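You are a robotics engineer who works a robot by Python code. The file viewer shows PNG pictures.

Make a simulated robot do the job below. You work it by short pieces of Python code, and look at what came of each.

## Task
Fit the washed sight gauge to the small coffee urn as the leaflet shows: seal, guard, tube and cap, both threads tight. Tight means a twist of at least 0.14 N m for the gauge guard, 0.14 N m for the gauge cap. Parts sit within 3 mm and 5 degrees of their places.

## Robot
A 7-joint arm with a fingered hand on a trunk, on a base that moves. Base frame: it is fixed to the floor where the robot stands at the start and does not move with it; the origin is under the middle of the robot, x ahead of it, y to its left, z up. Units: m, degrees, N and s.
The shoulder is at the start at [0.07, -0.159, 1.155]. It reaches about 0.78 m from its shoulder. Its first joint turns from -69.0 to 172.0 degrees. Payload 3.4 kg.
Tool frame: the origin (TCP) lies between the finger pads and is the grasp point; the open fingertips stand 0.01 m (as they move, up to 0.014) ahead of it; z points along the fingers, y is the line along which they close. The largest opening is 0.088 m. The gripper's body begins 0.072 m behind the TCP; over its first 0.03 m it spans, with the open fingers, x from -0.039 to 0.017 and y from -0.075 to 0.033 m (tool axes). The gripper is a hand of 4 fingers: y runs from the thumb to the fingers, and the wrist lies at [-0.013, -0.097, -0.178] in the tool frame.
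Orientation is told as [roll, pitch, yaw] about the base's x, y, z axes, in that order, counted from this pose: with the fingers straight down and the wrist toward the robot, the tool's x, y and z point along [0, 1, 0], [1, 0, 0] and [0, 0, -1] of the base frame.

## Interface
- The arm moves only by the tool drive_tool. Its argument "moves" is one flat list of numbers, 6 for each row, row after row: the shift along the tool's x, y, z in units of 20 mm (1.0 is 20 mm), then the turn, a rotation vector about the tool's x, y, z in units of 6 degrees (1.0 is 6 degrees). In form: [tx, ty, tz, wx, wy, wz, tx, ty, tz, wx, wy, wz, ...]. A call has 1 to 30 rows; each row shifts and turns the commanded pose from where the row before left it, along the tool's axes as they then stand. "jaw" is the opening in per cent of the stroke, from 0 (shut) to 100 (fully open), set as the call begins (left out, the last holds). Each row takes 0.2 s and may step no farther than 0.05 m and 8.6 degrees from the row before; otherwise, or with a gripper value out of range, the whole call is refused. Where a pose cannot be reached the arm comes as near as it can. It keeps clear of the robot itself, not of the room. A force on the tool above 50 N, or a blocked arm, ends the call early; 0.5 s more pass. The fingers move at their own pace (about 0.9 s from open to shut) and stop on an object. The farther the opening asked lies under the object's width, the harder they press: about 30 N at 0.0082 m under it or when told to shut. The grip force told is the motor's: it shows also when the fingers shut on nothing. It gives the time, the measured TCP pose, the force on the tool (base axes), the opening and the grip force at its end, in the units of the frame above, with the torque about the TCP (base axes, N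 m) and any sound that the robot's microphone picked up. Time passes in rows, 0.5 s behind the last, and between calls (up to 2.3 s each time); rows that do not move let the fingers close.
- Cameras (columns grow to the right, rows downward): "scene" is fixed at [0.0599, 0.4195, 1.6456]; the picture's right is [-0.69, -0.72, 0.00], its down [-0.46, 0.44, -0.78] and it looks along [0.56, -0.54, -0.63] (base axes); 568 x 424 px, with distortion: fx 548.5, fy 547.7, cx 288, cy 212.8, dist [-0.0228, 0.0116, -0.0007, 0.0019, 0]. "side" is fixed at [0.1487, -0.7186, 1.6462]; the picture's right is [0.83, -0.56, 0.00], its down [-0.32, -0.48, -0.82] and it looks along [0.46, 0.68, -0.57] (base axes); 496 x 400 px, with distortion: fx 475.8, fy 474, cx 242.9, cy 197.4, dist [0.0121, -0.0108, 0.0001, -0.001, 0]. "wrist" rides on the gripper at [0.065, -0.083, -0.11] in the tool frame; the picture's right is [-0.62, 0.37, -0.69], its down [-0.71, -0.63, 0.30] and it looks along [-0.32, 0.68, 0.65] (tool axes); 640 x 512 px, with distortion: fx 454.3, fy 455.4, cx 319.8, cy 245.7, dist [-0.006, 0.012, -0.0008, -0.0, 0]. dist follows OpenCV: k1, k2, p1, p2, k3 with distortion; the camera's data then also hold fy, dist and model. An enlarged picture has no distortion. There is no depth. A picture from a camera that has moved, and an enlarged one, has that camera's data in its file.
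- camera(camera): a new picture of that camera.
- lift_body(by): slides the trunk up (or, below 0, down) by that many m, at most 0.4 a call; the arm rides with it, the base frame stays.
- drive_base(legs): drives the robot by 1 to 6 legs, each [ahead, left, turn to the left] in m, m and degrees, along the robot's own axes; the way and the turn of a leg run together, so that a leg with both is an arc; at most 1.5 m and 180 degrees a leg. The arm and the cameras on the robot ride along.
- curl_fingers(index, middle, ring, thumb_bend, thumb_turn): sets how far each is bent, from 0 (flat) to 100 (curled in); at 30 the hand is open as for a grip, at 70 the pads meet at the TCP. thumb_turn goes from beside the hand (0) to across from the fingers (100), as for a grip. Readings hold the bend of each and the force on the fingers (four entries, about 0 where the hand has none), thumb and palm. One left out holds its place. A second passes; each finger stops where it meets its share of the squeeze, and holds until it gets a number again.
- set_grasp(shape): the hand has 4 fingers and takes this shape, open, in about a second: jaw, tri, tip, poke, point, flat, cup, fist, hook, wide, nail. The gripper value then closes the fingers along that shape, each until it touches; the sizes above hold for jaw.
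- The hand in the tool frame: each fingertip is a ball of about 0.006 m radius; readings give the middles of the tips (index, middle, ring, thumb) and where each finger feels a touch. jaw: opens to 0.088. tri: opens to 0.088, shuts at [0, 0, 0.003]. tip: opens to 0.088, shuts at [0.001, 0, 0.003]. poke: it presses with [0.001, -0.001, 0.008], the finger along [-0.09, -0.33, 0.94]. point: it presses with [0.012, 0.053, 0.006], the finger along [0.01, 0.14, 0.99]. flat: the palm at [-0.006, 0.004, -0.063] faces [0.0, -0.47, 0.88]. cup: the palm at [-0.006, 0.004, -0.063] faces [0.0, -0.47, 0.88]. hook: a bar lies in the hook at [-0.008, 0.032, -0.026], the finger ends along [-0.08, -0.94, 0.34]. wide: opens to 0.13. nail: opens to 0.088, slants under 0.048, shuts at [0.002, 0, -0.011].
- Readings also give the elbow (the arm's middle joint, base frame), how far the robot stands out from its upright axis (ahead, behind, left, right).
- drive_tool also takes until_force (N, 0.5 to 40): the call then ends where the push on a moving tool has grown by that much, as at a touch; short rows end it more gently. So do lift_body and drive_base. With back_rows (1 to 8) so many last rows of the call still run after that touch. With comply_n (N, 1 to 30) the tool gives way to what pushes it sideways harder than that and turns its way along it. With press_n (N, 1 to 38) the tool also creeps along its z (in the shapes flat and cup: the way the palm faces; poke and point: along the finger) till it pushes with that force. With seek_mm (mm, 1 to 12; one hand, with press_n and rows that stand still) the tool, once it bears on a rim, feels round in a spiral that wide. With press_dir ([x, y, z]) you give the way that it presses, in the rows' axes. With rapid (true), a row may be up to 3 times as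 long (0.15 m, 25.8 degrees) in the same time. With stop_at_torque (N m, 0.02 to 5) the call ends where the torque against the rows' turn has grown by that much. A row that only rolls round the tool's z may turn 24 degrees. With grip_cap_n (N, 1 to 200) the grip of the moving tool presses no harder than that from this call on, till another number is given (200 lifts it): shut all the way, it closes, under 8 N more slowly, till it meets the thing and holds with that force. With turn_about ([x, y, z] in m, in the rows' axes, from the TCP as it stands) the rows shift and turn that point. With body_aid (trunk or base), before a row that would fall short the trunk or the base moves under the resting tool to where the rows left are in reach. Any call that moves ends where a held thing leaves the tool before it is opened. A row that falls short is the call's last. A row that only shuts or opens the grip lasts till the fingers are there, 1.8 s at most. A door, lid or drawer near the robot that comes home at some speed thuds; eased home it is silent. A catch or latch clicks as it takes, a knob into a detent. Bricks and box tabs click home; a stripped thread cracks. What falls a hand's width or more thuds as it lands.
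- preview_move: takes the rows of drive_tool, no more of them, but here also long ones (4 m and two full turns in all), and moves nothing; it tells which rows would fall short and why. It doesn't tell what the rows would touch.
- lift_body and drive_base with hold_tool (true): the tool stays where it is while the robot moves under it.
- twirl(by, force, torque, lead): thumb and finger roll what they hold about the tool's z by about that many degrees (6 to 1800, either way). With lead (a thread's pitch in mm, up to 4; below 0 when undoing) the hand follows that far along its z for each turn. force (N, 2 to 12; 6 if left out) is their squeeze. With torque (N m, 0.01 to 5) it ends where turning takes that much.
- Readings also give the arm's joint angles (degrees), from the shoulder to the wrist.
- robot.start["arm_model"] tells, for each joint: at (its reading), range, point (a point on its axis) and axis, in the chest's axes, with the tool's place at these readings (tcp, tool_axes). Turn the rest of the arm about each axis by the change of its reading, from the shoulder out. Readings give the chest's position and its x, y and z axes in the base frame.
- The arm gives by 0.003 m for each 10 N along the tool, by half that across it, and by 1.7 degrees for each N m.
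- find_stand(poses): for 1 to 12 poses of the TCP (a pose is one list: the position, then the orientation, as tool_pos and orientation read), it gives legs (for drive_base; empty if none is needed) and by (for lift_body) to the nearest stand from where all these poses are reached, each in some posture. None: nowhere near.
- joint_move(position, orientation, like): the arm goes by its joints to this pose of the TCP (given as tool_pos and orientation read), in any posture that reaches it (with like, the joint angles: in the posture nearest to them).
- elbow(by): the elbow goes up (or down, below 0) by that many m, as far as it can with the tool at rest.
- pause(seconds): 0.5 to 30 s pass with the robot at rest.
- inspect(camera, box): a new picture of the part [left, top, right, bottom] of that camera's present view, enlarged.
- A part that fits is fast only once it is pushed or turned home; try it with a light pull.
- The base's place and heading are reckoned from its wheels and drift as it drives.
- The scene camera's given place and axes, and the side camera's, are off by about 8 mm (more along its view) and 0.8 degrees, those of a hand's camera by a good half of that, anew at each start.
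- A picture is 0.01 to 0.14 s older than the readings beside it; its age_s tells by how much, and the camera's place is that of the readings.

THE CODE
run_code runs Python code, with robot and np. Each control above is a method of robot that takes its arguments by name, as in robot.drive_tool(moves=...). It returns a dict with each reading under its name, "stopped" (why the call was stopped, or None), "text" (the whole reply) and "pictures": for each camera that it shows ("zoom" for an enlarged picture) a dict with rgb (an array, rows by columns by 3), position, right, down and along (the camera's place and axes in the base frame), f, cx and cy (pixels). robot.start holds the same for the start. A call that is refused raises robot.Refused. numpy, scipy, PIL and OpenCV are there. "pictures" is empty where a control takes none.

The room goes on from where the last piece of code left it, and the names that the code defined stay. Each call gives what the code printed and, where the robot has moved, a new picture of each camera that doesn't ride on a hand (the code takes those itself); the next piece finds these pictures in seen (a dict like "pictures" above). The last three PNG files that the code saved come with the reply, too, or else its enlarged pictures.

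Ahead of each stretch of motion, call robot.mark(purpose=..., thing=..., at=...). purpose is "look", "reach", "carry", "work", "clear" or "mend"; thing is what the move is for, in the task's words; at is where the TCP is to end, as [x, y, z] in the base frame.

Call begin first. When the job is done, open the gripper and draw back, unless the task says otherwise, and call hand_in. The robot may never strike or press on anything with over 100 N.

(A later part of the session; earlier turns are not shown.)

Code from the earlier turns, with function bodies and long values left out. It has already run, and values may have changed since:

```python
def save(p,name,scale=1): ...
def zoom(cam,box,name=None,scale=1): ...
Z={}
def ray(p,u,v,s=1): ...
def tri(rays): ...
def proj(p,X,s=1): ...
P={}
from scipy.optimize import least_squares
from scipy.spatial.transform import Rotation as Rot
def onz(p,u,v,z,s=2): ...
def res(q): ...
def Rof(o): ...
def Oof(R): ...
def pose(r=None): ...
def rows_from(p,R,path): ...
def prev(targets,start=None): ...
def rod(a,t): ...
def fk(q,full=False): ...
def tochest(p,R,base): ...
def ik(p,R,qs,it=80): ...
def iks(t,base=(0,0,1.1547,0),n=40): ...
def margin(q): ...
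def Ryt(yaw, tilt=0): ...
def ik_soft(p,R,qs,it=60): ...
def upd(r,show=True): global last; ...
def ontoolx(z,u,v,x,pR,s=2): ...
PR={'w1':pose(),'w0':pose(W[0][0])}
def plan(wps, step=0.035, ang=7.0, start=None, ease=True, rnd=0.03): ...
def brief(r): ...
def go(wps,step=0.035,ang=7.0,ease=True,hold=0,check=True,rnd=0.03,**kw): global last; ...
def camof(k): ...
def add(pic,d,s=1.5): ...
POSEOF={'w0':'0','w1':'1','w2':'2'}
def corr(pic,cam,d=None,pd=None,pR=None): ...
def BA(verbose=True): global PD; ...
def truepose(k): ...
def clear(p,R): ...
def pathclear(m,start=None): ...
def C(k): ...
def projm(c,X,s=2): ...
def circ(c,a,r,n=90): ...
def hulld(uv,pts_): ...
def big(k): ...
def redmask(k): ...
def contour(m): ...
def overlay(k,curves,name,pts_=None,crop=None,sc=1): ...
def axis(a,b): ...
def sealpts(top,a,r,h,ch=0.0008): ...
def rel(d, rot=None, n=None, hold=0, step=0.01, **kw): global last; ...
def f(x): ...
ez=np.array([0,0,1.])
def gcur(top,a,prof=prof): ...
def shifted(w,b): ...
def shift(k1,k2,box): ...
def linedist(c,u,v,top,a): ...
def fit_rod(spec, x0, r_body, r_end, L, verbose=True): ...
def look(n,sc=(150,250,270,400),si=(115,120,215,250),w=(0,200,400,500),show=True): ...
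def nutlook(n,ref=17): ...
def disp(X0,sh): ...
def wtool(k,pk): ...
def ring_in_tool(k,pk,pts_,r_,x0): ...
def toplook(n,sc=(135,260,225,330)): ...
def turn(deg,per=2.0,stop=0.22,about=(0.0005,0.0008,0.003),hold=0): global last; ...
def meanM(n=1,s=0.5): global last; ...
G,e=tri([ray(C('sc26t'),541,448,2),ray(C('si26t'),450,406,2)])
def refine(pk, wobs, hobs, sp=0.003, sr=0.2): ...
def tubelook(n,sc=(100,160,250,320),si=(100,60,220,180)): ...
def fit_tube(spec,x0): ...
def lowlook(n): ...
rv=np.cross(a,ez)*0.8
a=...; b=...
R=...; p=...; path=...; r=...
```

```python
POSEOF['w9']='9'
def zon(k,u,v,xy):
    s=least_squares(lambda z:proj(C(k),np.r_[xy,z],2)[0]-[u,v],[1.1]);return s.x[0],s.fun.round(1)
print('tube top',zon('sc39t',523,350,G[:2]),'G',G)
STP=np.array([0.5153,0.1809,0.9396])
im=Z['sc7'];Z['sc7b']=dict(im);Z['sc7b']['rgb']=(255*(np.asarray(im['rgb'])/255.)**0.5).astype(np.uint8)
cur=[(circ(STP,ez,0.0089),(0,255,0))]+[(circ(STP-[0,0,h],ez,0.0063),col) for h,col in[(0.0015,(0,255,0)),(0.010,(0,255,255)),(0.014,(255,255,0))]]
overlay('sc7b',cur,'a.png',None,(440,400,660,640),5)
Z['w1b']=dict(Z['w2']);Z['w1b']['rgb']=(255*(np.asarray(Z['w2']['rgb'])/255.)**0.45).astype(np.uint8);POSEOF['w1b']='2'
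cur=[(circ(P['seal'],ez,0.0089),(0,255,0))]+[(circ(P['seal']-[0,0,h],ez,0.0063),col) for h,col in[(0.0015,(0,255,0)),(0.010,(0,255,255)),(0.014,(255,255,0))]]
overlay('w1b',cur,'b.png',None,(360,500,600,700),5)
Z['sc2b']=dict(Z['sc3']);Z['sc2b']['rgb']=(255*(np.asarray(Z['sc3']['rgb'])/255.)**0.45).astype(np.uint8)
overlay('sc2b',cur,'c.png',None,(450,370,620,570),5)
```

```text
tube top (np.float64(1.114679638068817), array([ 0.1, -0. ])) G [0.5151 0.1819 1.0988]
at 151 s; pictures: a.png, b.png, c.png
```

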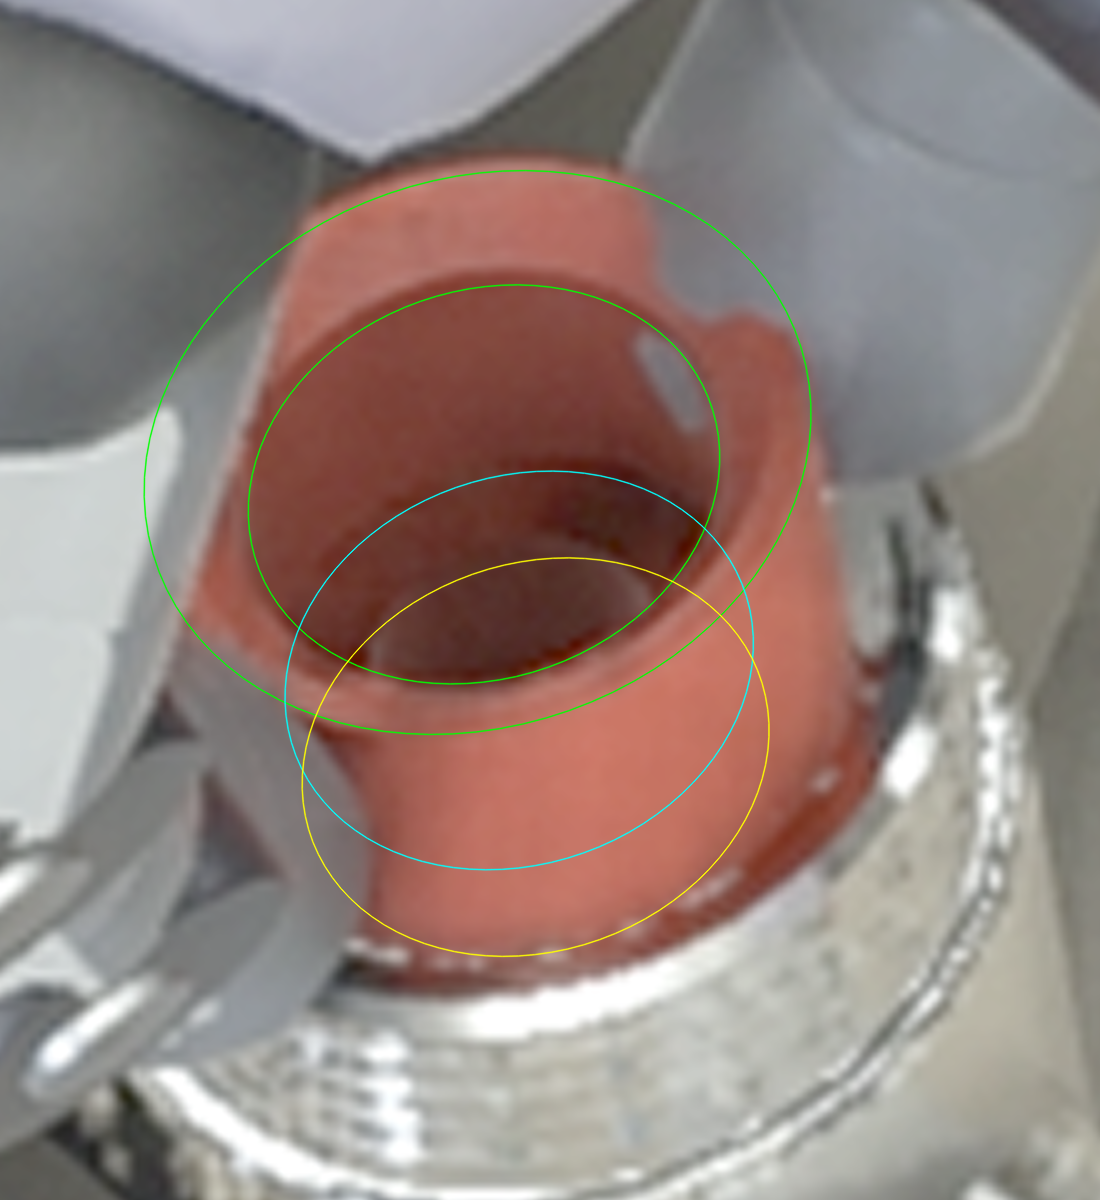

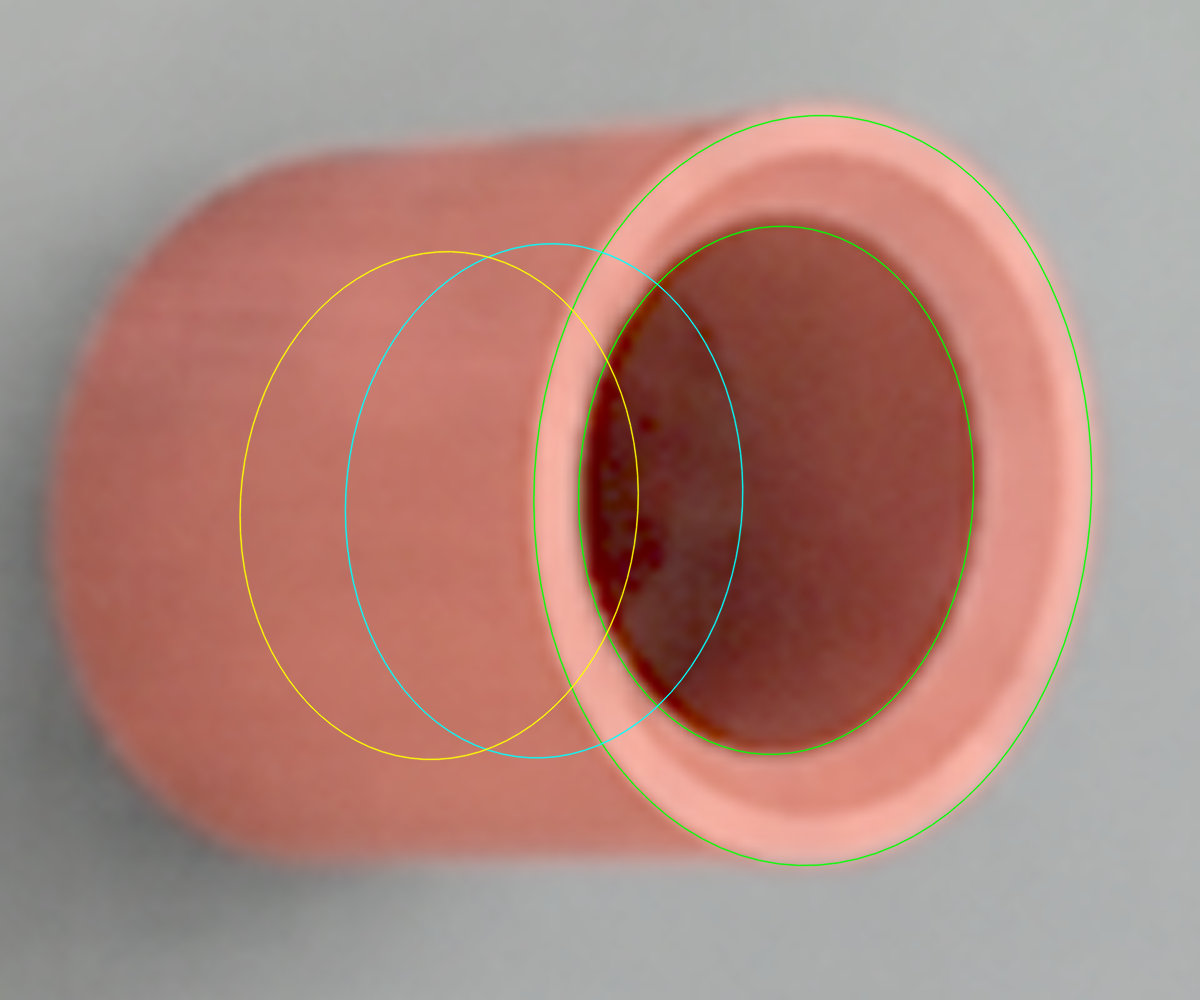

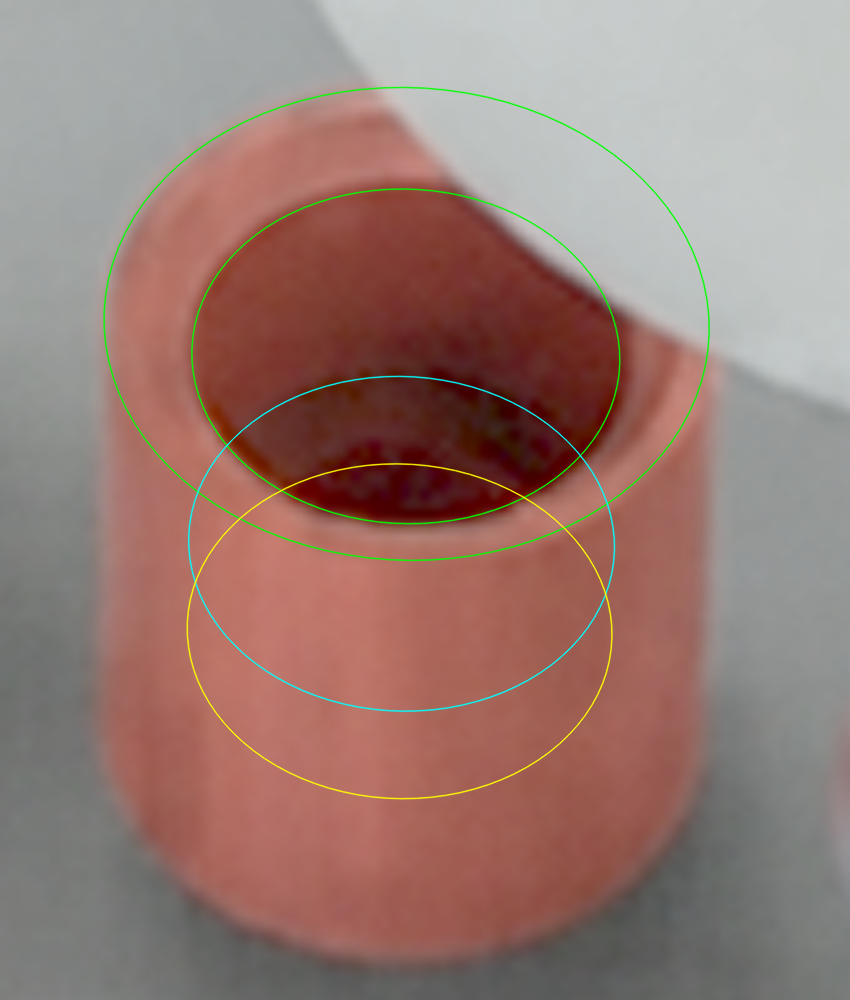

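```python
p,R=pose()
robot.mark(purpose='clear',thing='gauge tube',at=(p+[-0.004,-0.004,0.035]).tolist())
m=rows_from(p,R,[(p,R),(p+[0,0,0.001],R),(p+[0,0,0.007],R),(p+[0,0,0.02],R),(p+[-0.004,-0.004,0.036],R)])
r=robot.drive_tool(moves=m,jaw=50);last=r;brief(r)
lowlook(40)
ONTRAY=set();K=P['cap'];Rc=Ryt(50,0)
offc=np.array([-0.001,0.0033,0.0006])
wps=[([0.505,0.10,1.15],Ryt(78,0)),([K[0],K[1]+0.015,0.95],Rc),(K-offc+[0,0,0.06],Rc),(K-offc+[0,0,0.022],Rc)]
m=plan(wps,rnd=0.025);print(len(m)//6,pathclear(m),robot.preview_move(moves=m)['text'])
```

```text
{'time_s': 153.3, 'stopped': None, 'tool_pos': [0.5128, 0.1746, 1.1422], 'orientation': [0.4, -1.6, 85.0], 'contact_force': [0.2, 0.6, 0.2], 'moment': [0.0, 0.04, 0.01], 'grip_width': 0.0438, 'grasp_force': 0.1, 'finger forces': [0.1, 0.0, 0.1, 0.0, 0.0, 0.1], 'joint angles': [150.5, -12.0, -5.8, 79.2, -125.9, 75.7, 80.0]}
fingertips: [[0.0, 0.0281, 0.0042], [-0.0065, -0.0033, -0.0395], [-0.0206, -0.0062, -0.0473], [-0.0005, -0.0288, 0.0033]] | joints allow a turn about the tool's z of: [20.0, -60.0] | chest position: [0.0002, 0.189, 1.156]
15 {'urn': 0.024, 'handle': 0.072} every row is in reach
fingertips at the last pose, as now bent (base frame): [[0.552, -0.12, 0.86], [0.537, -0.148, 0.904], [0.546, -0.159, 0.911], [0.515, -0.163, 0.861]]
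at 153 s; pictures: scene, side, a.png, b.png, c.png
```

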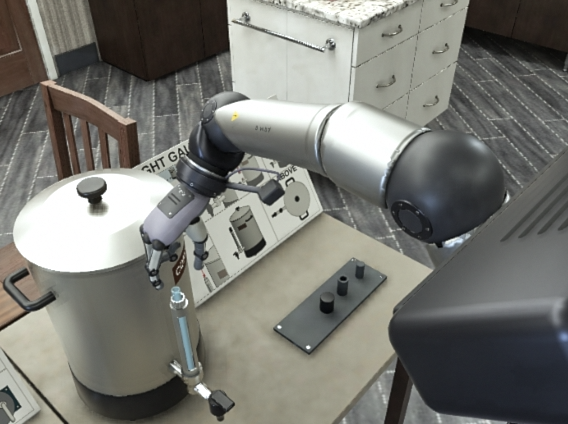

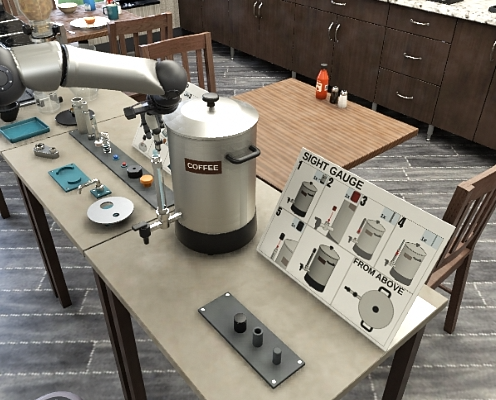

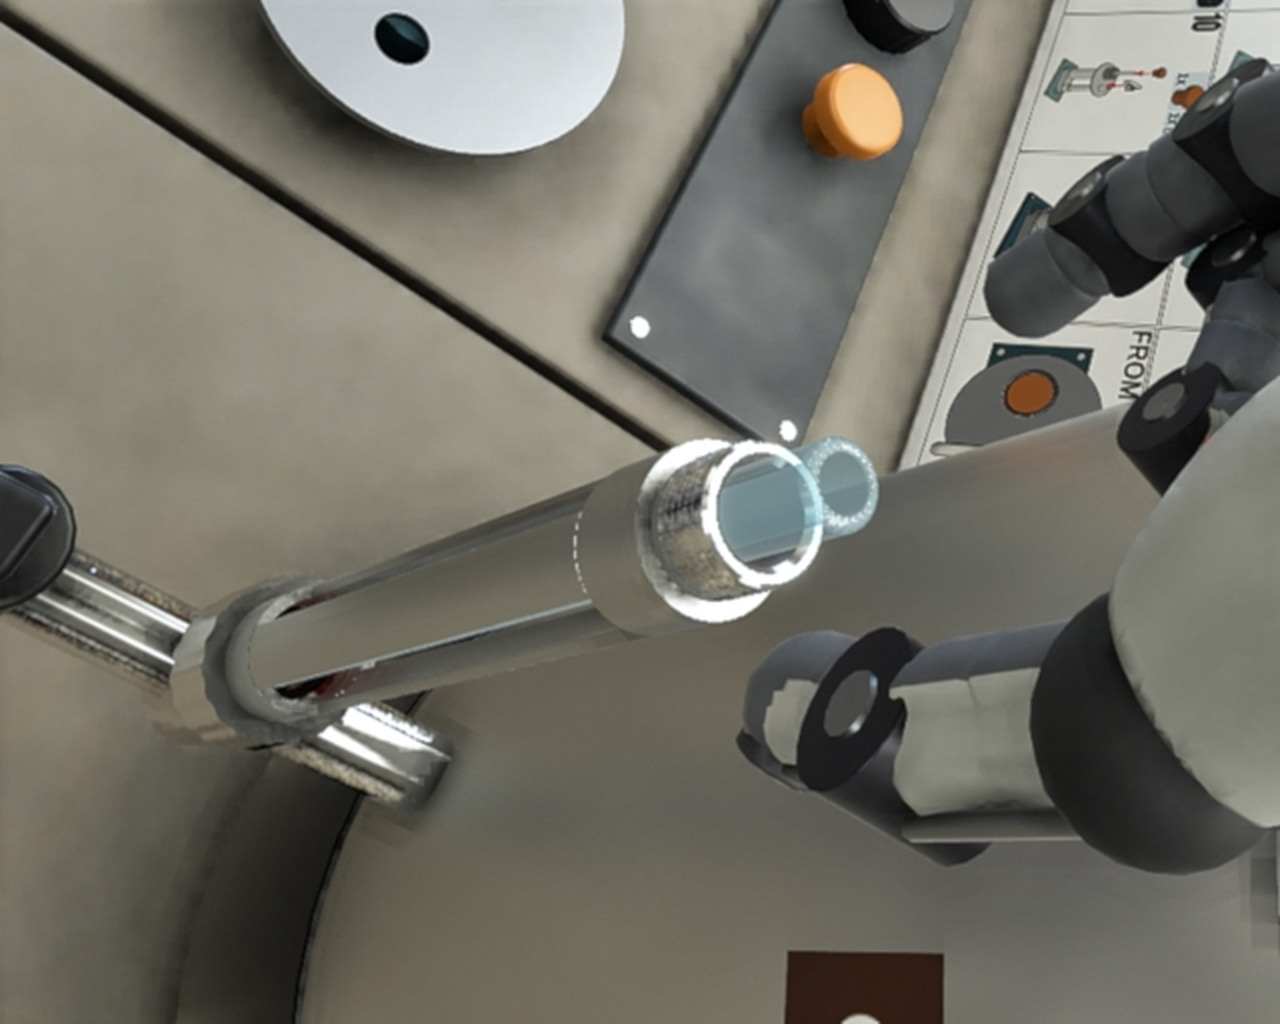

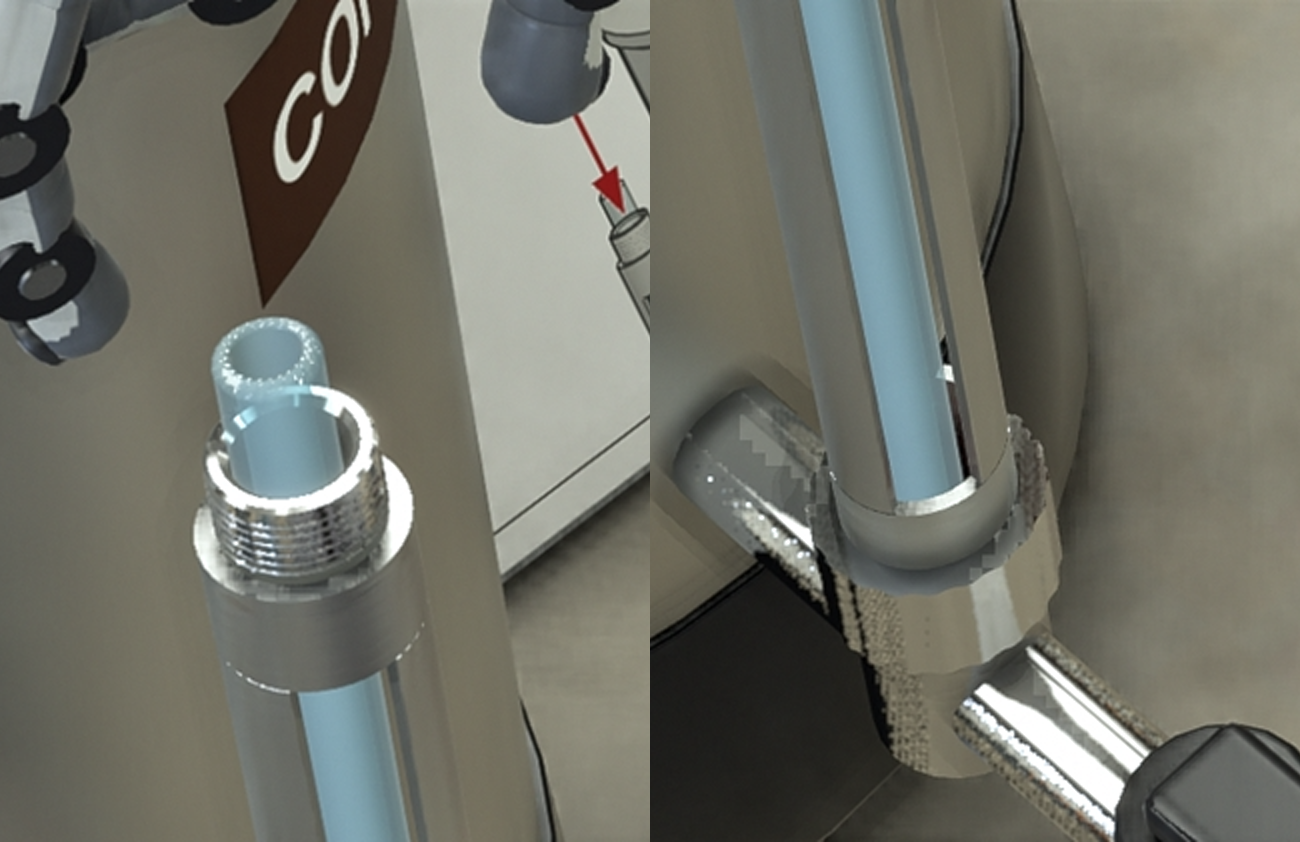

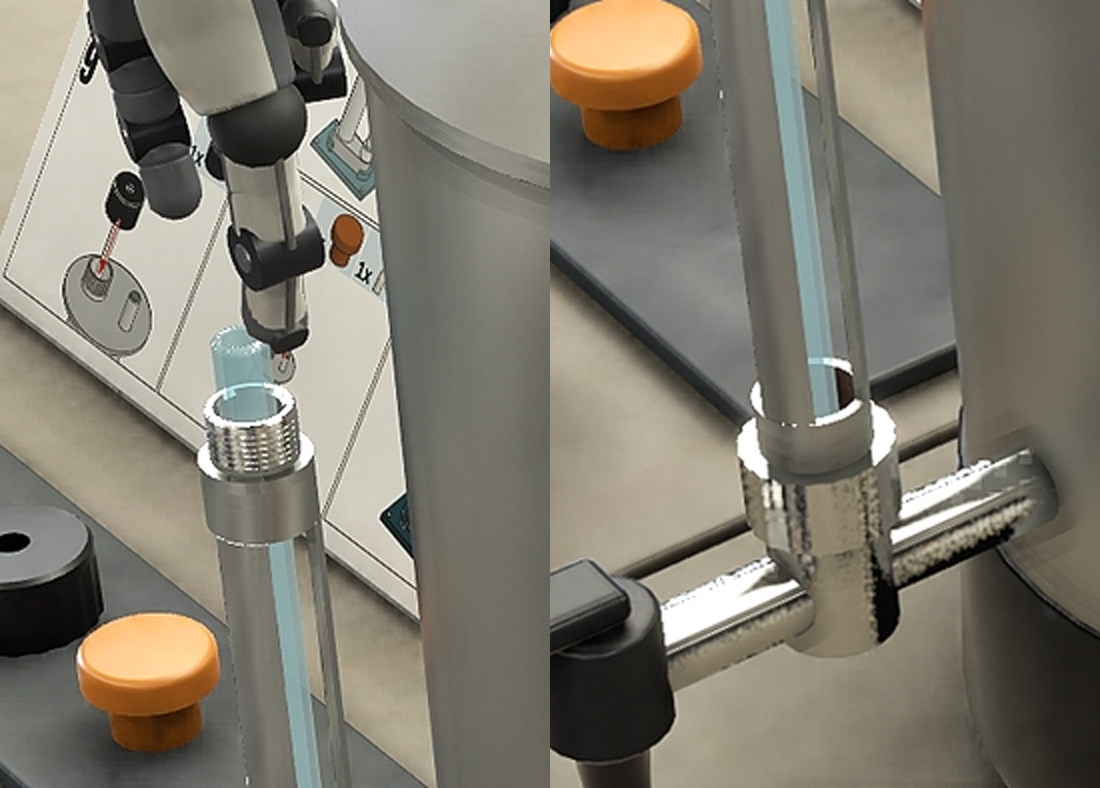

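```python
TT,e=tri([ray(C('sc40t'),517,355,2),ray(C('si40t'),437,342,2)]);print('tube top-G',(TT-G)*1000,e)
robot.mark(purpose='reach',thing='gauge cap',at=(K-offc-[0,0,0.010]).tolist())
r=go(wps,rnd=0.025)
Z['w41']=zoom('wrist',[120,180,420,420],'a.png',2);PR['41']=pose();POSEOF['w41']='41'
Z['sc41']=zoom('scene',[285,255,370,325],'b.png',2)
Z['si41']=zoom('side',[200,270,285,345],'c.png',2)
p,R=pose()
for t in [0,3]: print([proj(C(k),p+R@np.array(last['fingertips'][t]),2)[0] for k in ['w41','sc41','si41']])
print([proj(C(k),P['cap'],2)[0] for k in ['w41','sc41','si41']])
```

```text
tube top-G [-0.5143  0.811  15.3964] [np.float64(0.0005876379964871704), np.float64(0.0005876379964869348)]
{'time_s': 156.9, 'stopped': None, 'tool_pos': [0.5334, -0.1413, 0.8631], 'orientation': [-0.1, -0.3, 50.3], 'contact_force': [0.4, -0.7, 0.3], 'moment': [-0.01, 0.0, 0.02], 'grip_width': 0.0441, 'grasp_force': 0.0, 'finger forces': [0.0, 0.1, 0.0, 0.1, 0.1, 0.0], 'joint angles': [115.9, 23.8, -19.8, 72.5, -118.7, 53.1, 56.4]}
fingertips: [[0.0, 0.0281, 0.0042], [-0.0065, -0.0033, -0.0395], [-0.0206, -0.0062, -0.0473], [-0.0005, -0.0288, 0.0033]] | joints allow a turn about the tool's z of: [40.0, -50.0] | chest position: [0.0019, 0.1865, 1.1545]
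[array([850.6464, 431.0031]), array([403.3709, 427.6288]), array([495.3078, 348.2529])]
[array([566.3249, 985.1553]), array([756.3992, 405.165 ]), array([469.4301, 561.1467])]
[array([582.6024, 672.5299]), array([566.292 , 503.3164]), array([470.8816, 501.6193])]
at 157 s; pictures: scene, side, a.png, b.png, c.png
```

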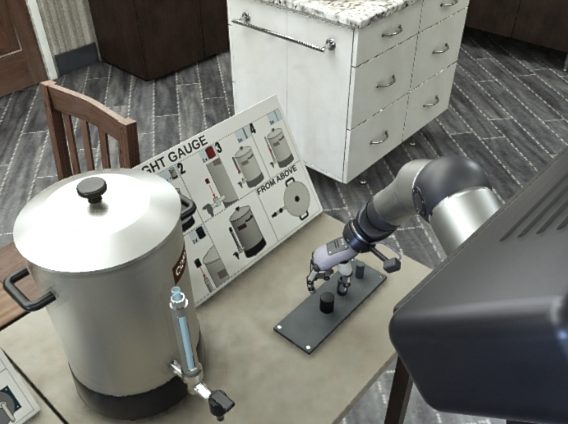

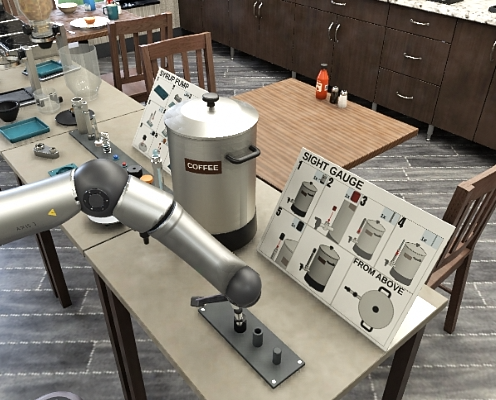

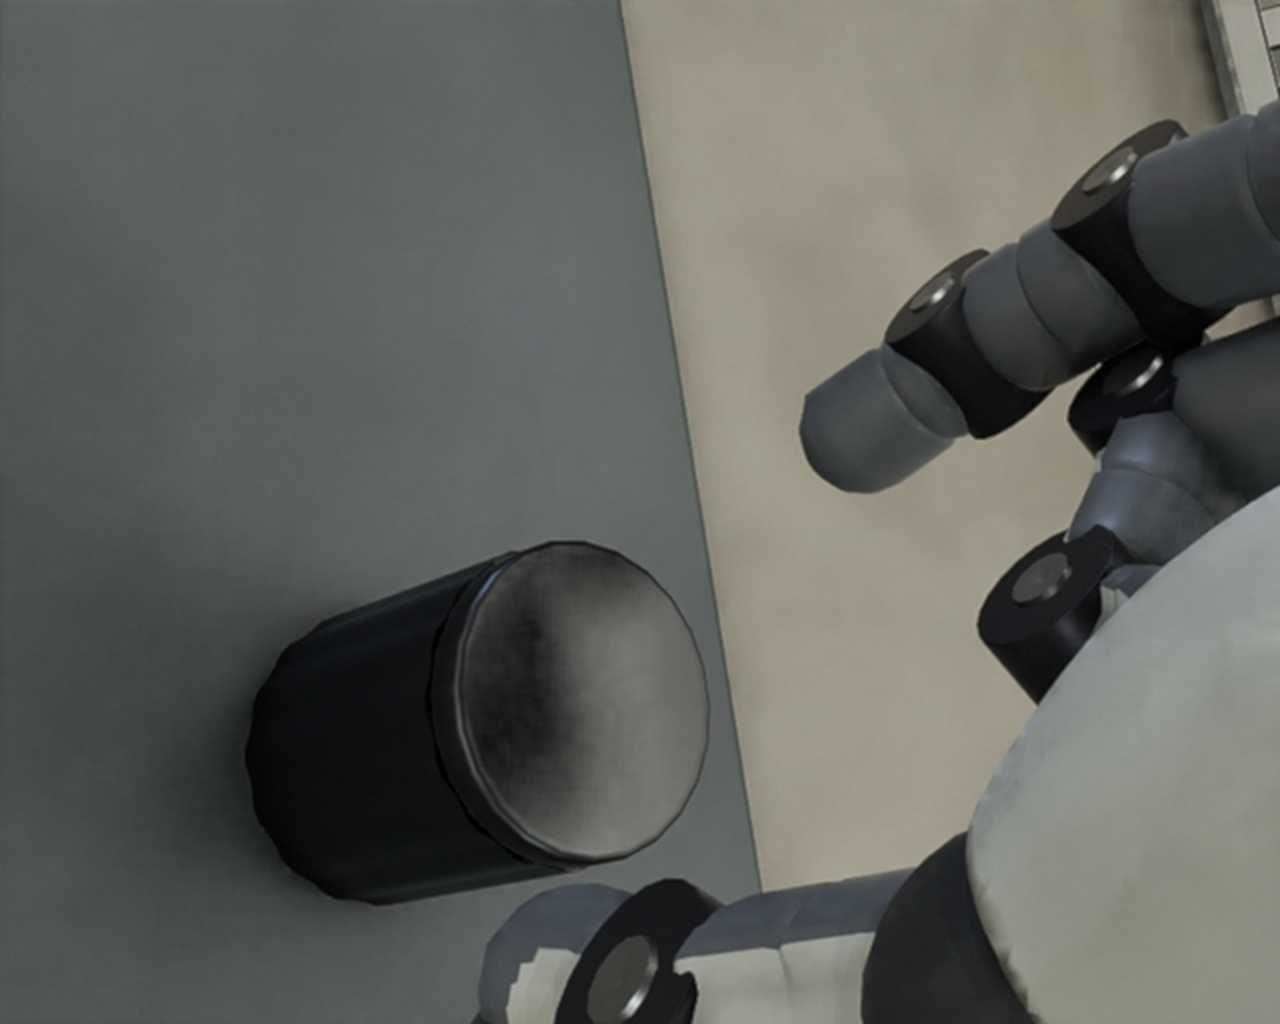

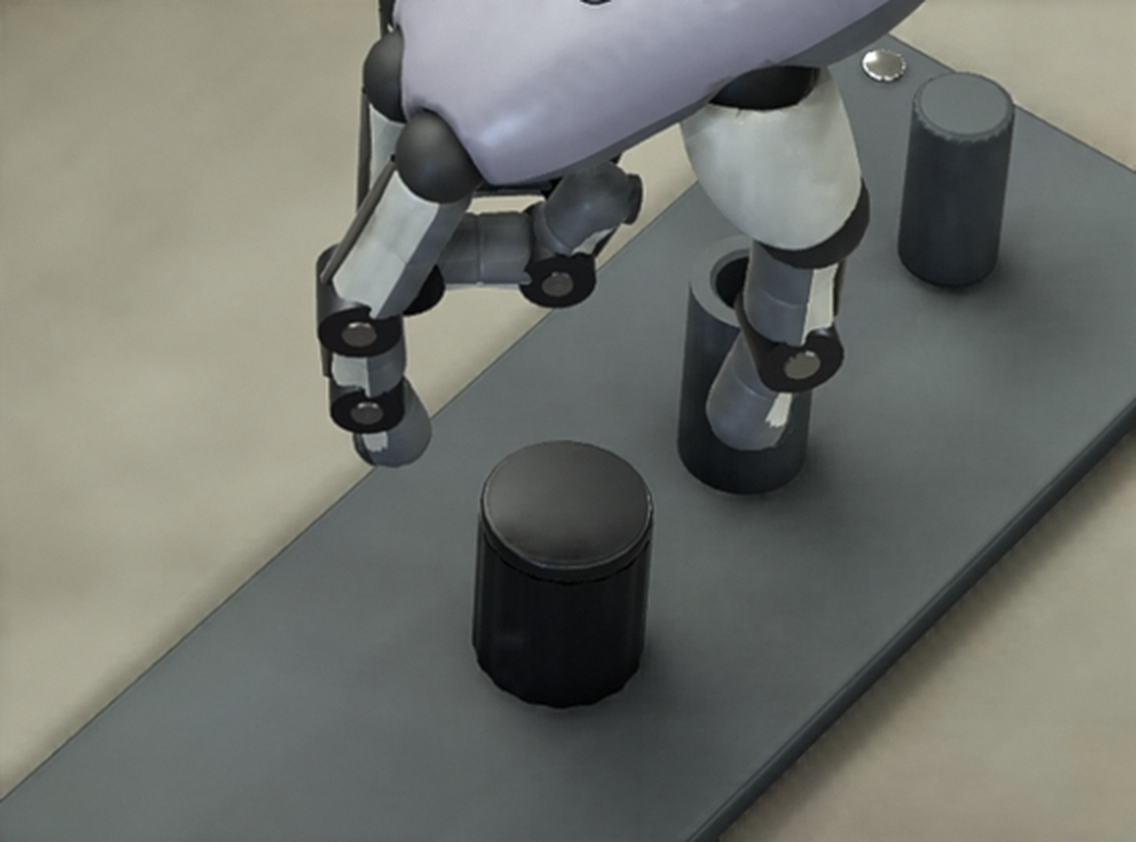

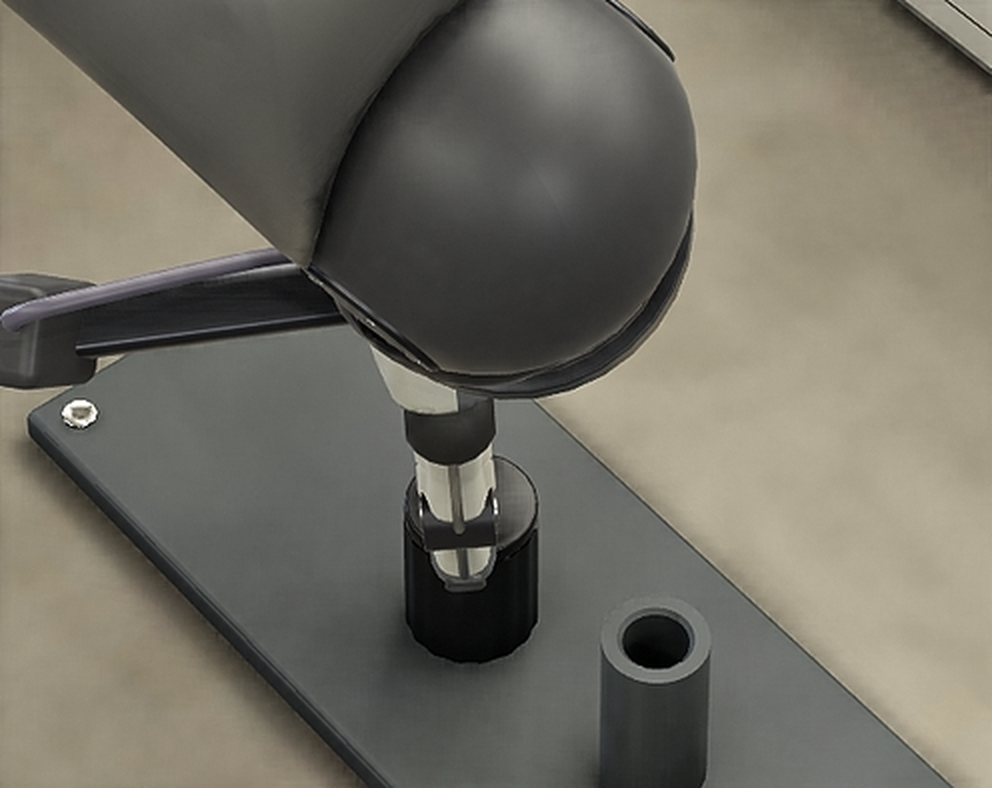

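```python
ti=np.array([0.0002,0.0275,0.004]); tt=np.array([0,-0.0288,0.0033])
p,R=refine('41',[('w41',P['cap'],584,702,2.5)],[('sc41',ti,396,434,3),('sc41',tt,742,413,3),('si41',tt,463,558,5)])
print(p,Oof(R),P['cap'],K, R.T@(P['cap']-p))
```

```text
pose offset [ 0.4  2.5 -0.3] [0.03 0.01 0.02] [-0.4 -0.4 -0.5  0.4  0.8  0.7 -0.2 -1. ]
[ 0.5338 -0.1388  0.8628] [-0.0709 -0.313  50.3213] [ 0.5325 -0.1386  0.8419] [ 0.5325 -0.1386  0.8419] [ 0.0012 -0.0008  0.0209]
at 157 s; pictures: none, as the robot has not moved
```

```python
save(Z['w41'],'a.png',2);save(Z['sc41'],'b.png',2);save(Z['si41'],'c.png',2)
```

```text
at 157 s; pictures: a.png, b.png, c.png
```

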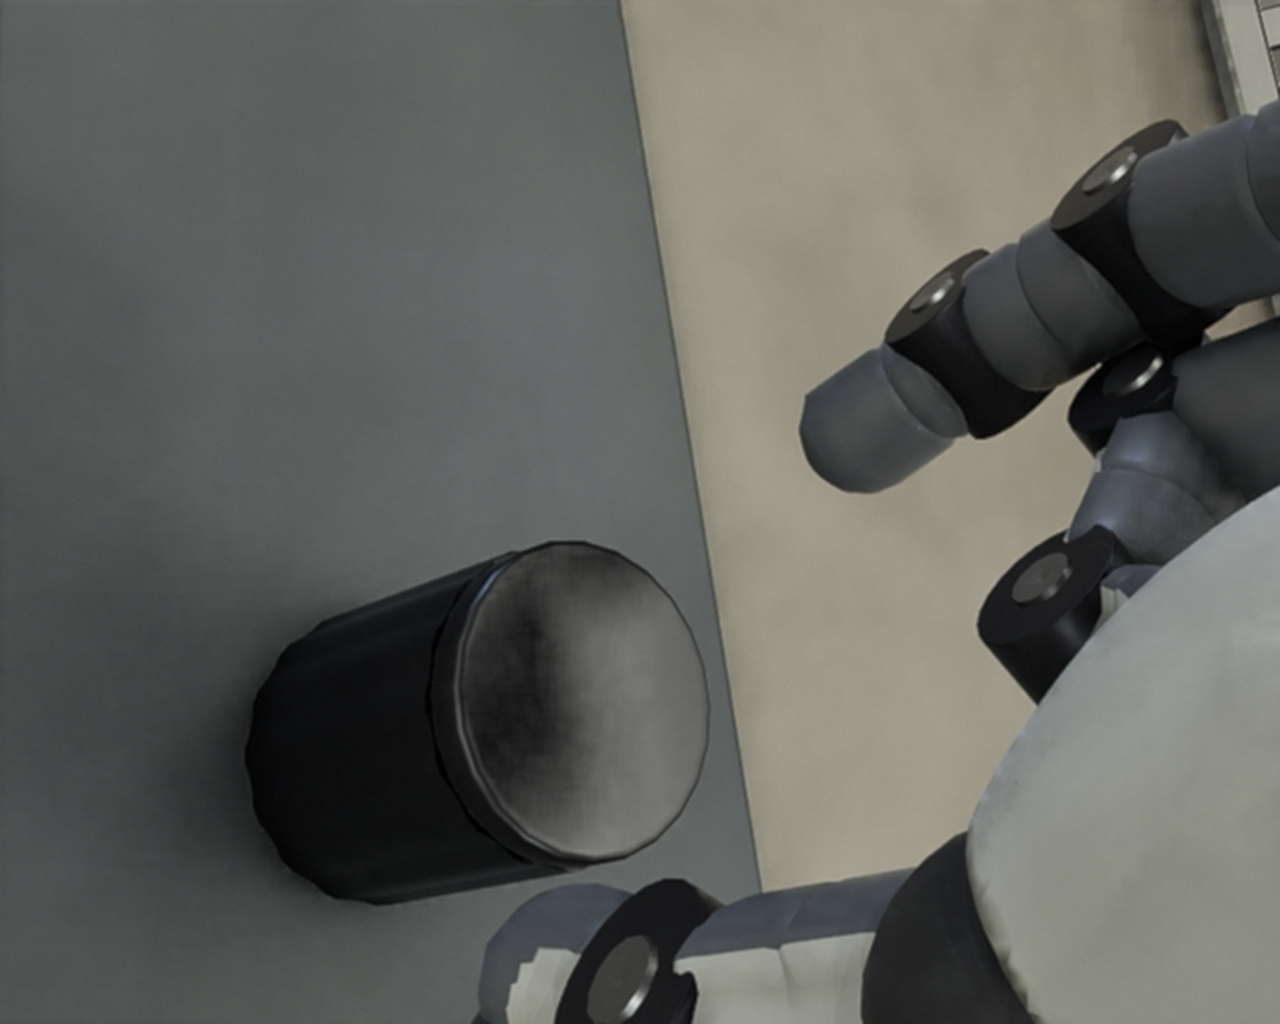

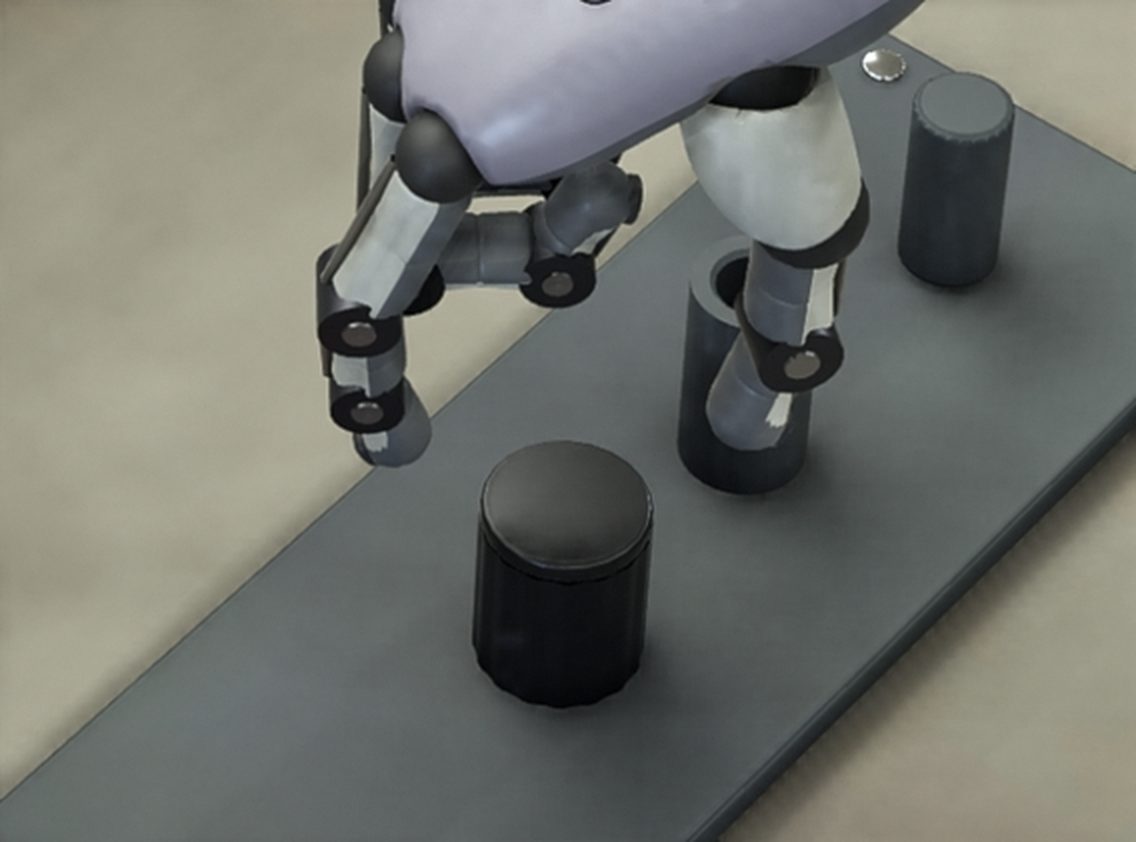

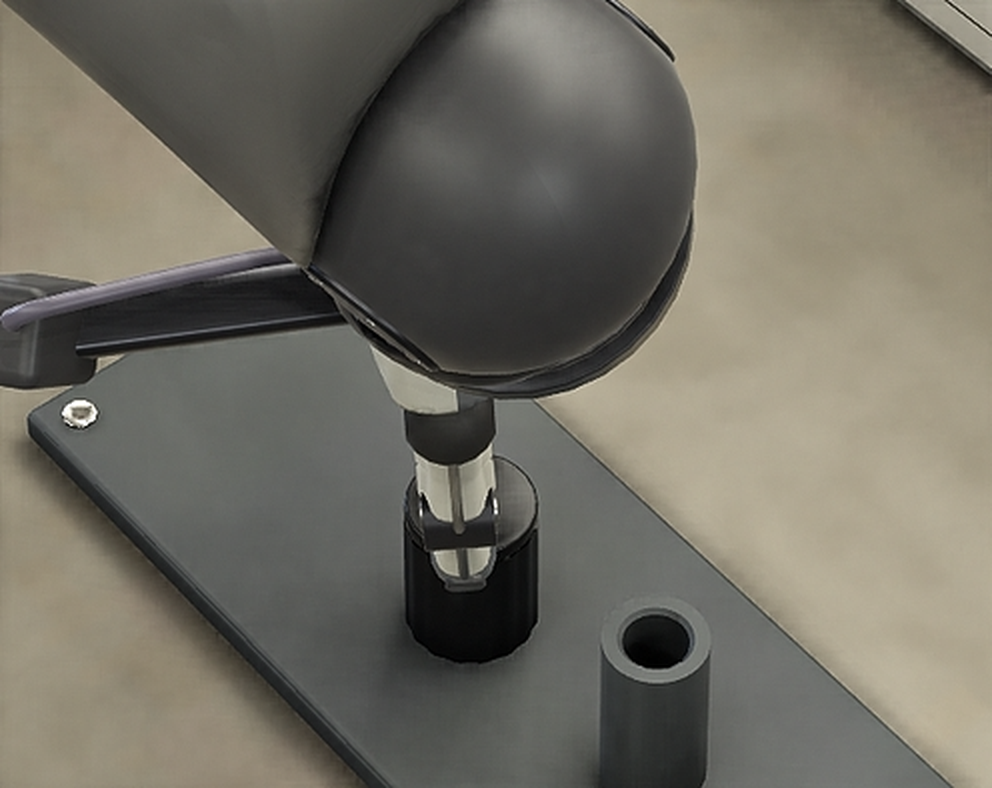

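```python
p,R=truepose('41')
c=R.T@(P['cap']-p)
d=R@(c-np.array([0.0006,-0.0008,-0.010]))
print(d)
robot.mark(purpose='reach',thing='gauge cap',at=list((pose()[0]+d).round(4)))
p0,R0=pose()
r=go([(p0+d,Ryt(50.3,0))],step=0.012,until_force=4)
if r and not r['stopped']:
    r=robot.drive_tool(moves=[0]*6,jaw=0,grip_cap_n=10);last=r;print(r['text'])
    PR['42']=pose()
    Z['w42']=zoom('wrist',[160,200,480,456],'a.png',2);POSEOF['w42']='42'
    print({k:Z['sc41'][k] for k in ['f','cx','cy']})
```

```text
[-0.0003  0.0004 -0.0309]
{'time_s': 159.0, 'stopped': None, 'tool_pos': [0.5339, -0.1398, 0.8319], 'orientation': [0.5, -0.4, 50.2], 'contact_force': [-0.2, 0.3, -0.9], 'moment': [-0.01, -0.01, -0.03], 'grip_width': 0.0441, 'grasp_force': 0.1, 'finger forces': [0.0, 0.0, 0.0, 0.0, 0.1, 0.1], 'joint angles': [110.0, 25.4, -16.5, 68.7, -118.2, 51.8, 55.5]}
fingertips: [[0.0, 0.0281, 0.0042], [-0.0065, -0.0033, -0.0395], [-0.0206, -0.0062, -0.0473], [-0.0005, -0.0288, 0.0033]] | joints allow a turn about the tool's z of: [40.0, -40.0] | chest position: [0.0022, 0.187, 1.1566]
time_s: 160.4
tool_pos: [0.5337, -0.14, 0.8318]
orientation: [0.5, -0.3, 50.2]
contact_force: [0.6, 0.6, 0.3]
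mean force: [0.07, 0.13, -0.04]
moment: [0.02, -0.01, 0.02]
grip_width: 0.0209
grasp_force: 10.4
shape: tip
bend: [60.0, 95.0, 97.0, 60.0, 100.0]
finger forces: [9.0, 0.0, 0.0, 0.0, 9.0, 0.0]
fingertips: [[-0.0001, 0.0163, 0.0046], [-0.007, -0.0026, -0.0415], [-0.0215, -0.0055, -0.0508], [0.0001, -0.0185, 0.0026]]
touch: [[-0.0003, 0.013, 0.0027], -, -, [-0.0002, -0.0141, 0.0029]]
joint angles: [110.0, 25.4, -16.5, 68.7, -118.4, 51.8, 55.5]
elbow: [0.3119, -0.0996, 1.2168]
joints allow a turn about the tool's z of: [40.0, -40.0]
trunk travel left (down, up): [-0.779, 0.061]
robot x, y, heading: [0.0027, 0.1886, -0.3]
stands out: [0.582, 0.225, 0.228, 0.464]
chest position: [0.0022, 0.187, 1.1566]
chest axes: [[1.0, -0.0027, -0.0009], [0.0027, 1.0, 0.0015], [0.0009, -0.0015, 1.0]]
{'f': 3286.6, 'cx': 47.4, 'cy': -253.1}
at 160 s; pictures: scene, side, a.png
```

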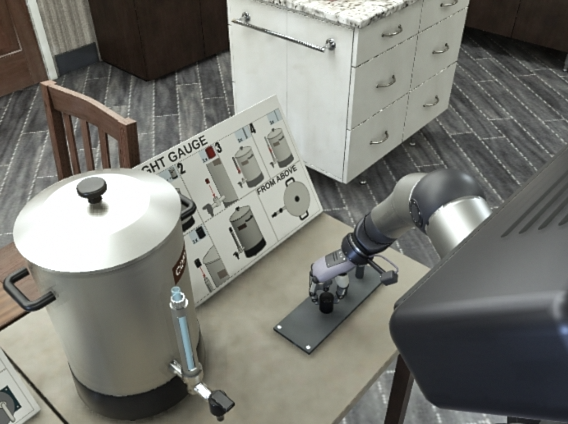

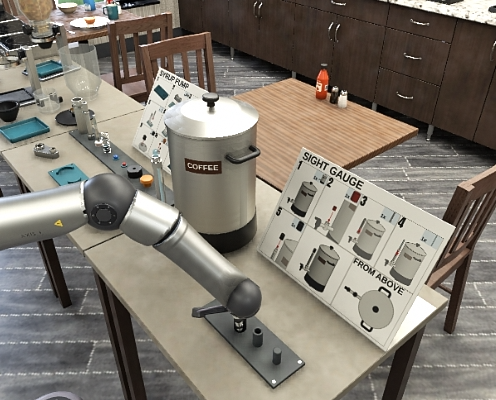

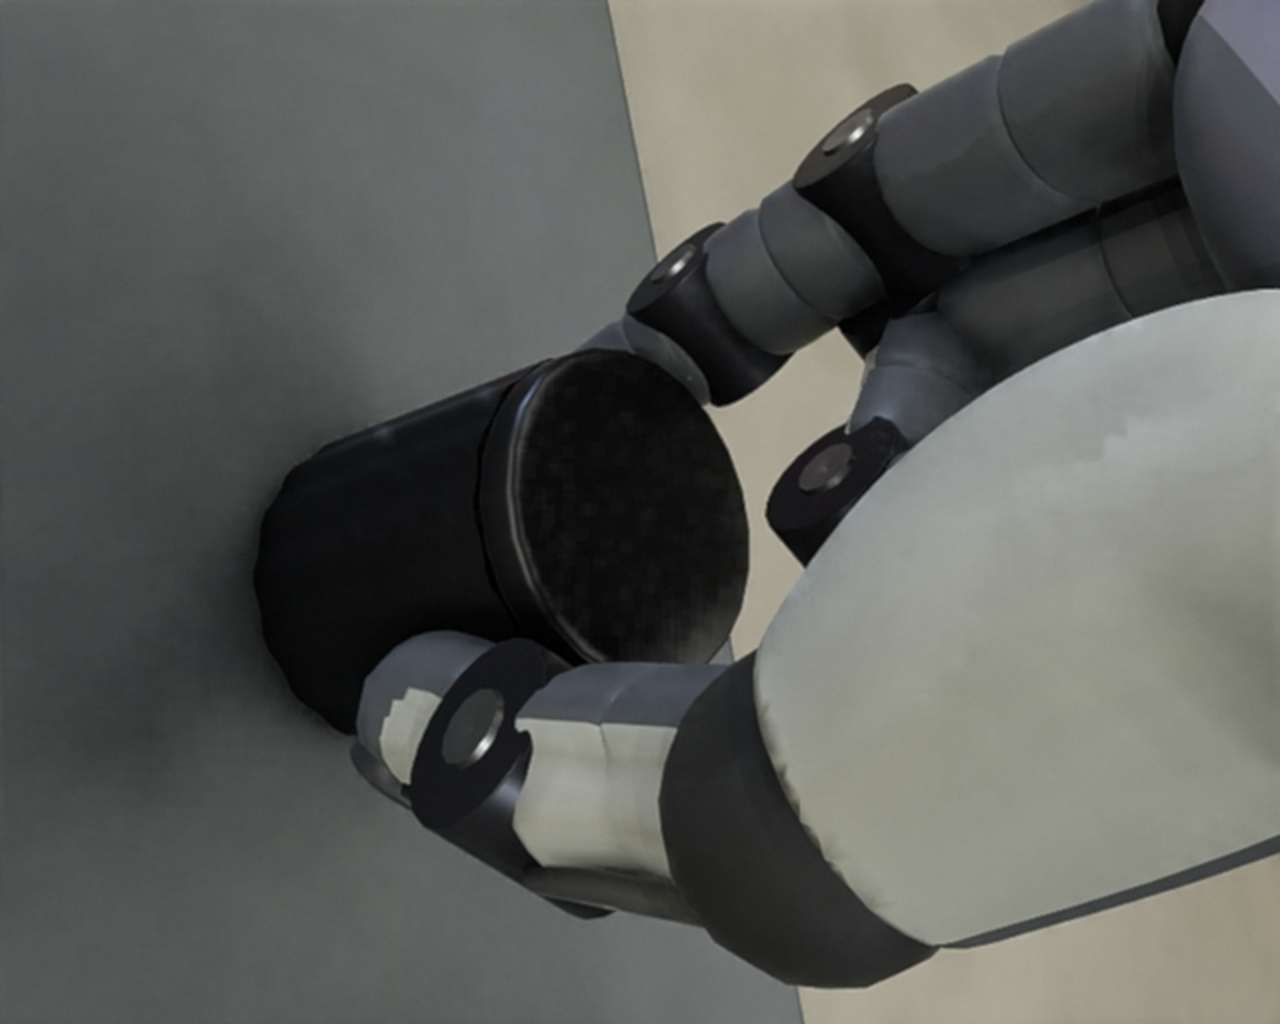

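```python
zoom('side',[255,140,455,350],'a.png',2)
p0,R0=pose()
print(G,TT)
tgt=np.array([G[0]+0.001-0.0005,G[1]-0.0018+0.0008+0.0006,1.153])
wps=[(p0+[0,0,0.05],R0),([0.505,0.07,1.17],Ryt(92,0)),(tgt+[0,0,0.02],Ryt(97,0)),(tgt,Ryt(97,0))]
m=plan(wps,0.035,7.0)
print(len(m)//6,robot.preview_move(moves=m)['text']);print(pathclear(m))
```

```text
[0.5151 0.1819 1.0988] [0.5146 0.1827 1.1142]
26 would fall short: row 15, 16, 17, 18, 19, 20, 21, 22, 23, 24, 25 (row 15: the arm is stretched; short by 0.015 m and 4.0 degrees; no clear posture reaches the last pose from here; it does with the base 0.45 m ahead and 0.0 to the left; with body_aid the robot looks for a place from which the rows are in reach)
fingertips at the last pose, as now bent (base frame): [[0.858, -0.163, 1.142], [0.869, -0.182, 1.188], [0.883, -0.183, 1.196], [0.862, -0.197, 1.143]]
{'urn': 0.018, 'handle': 0.06}
at 160 s; pictures: scene, side, a.png
```

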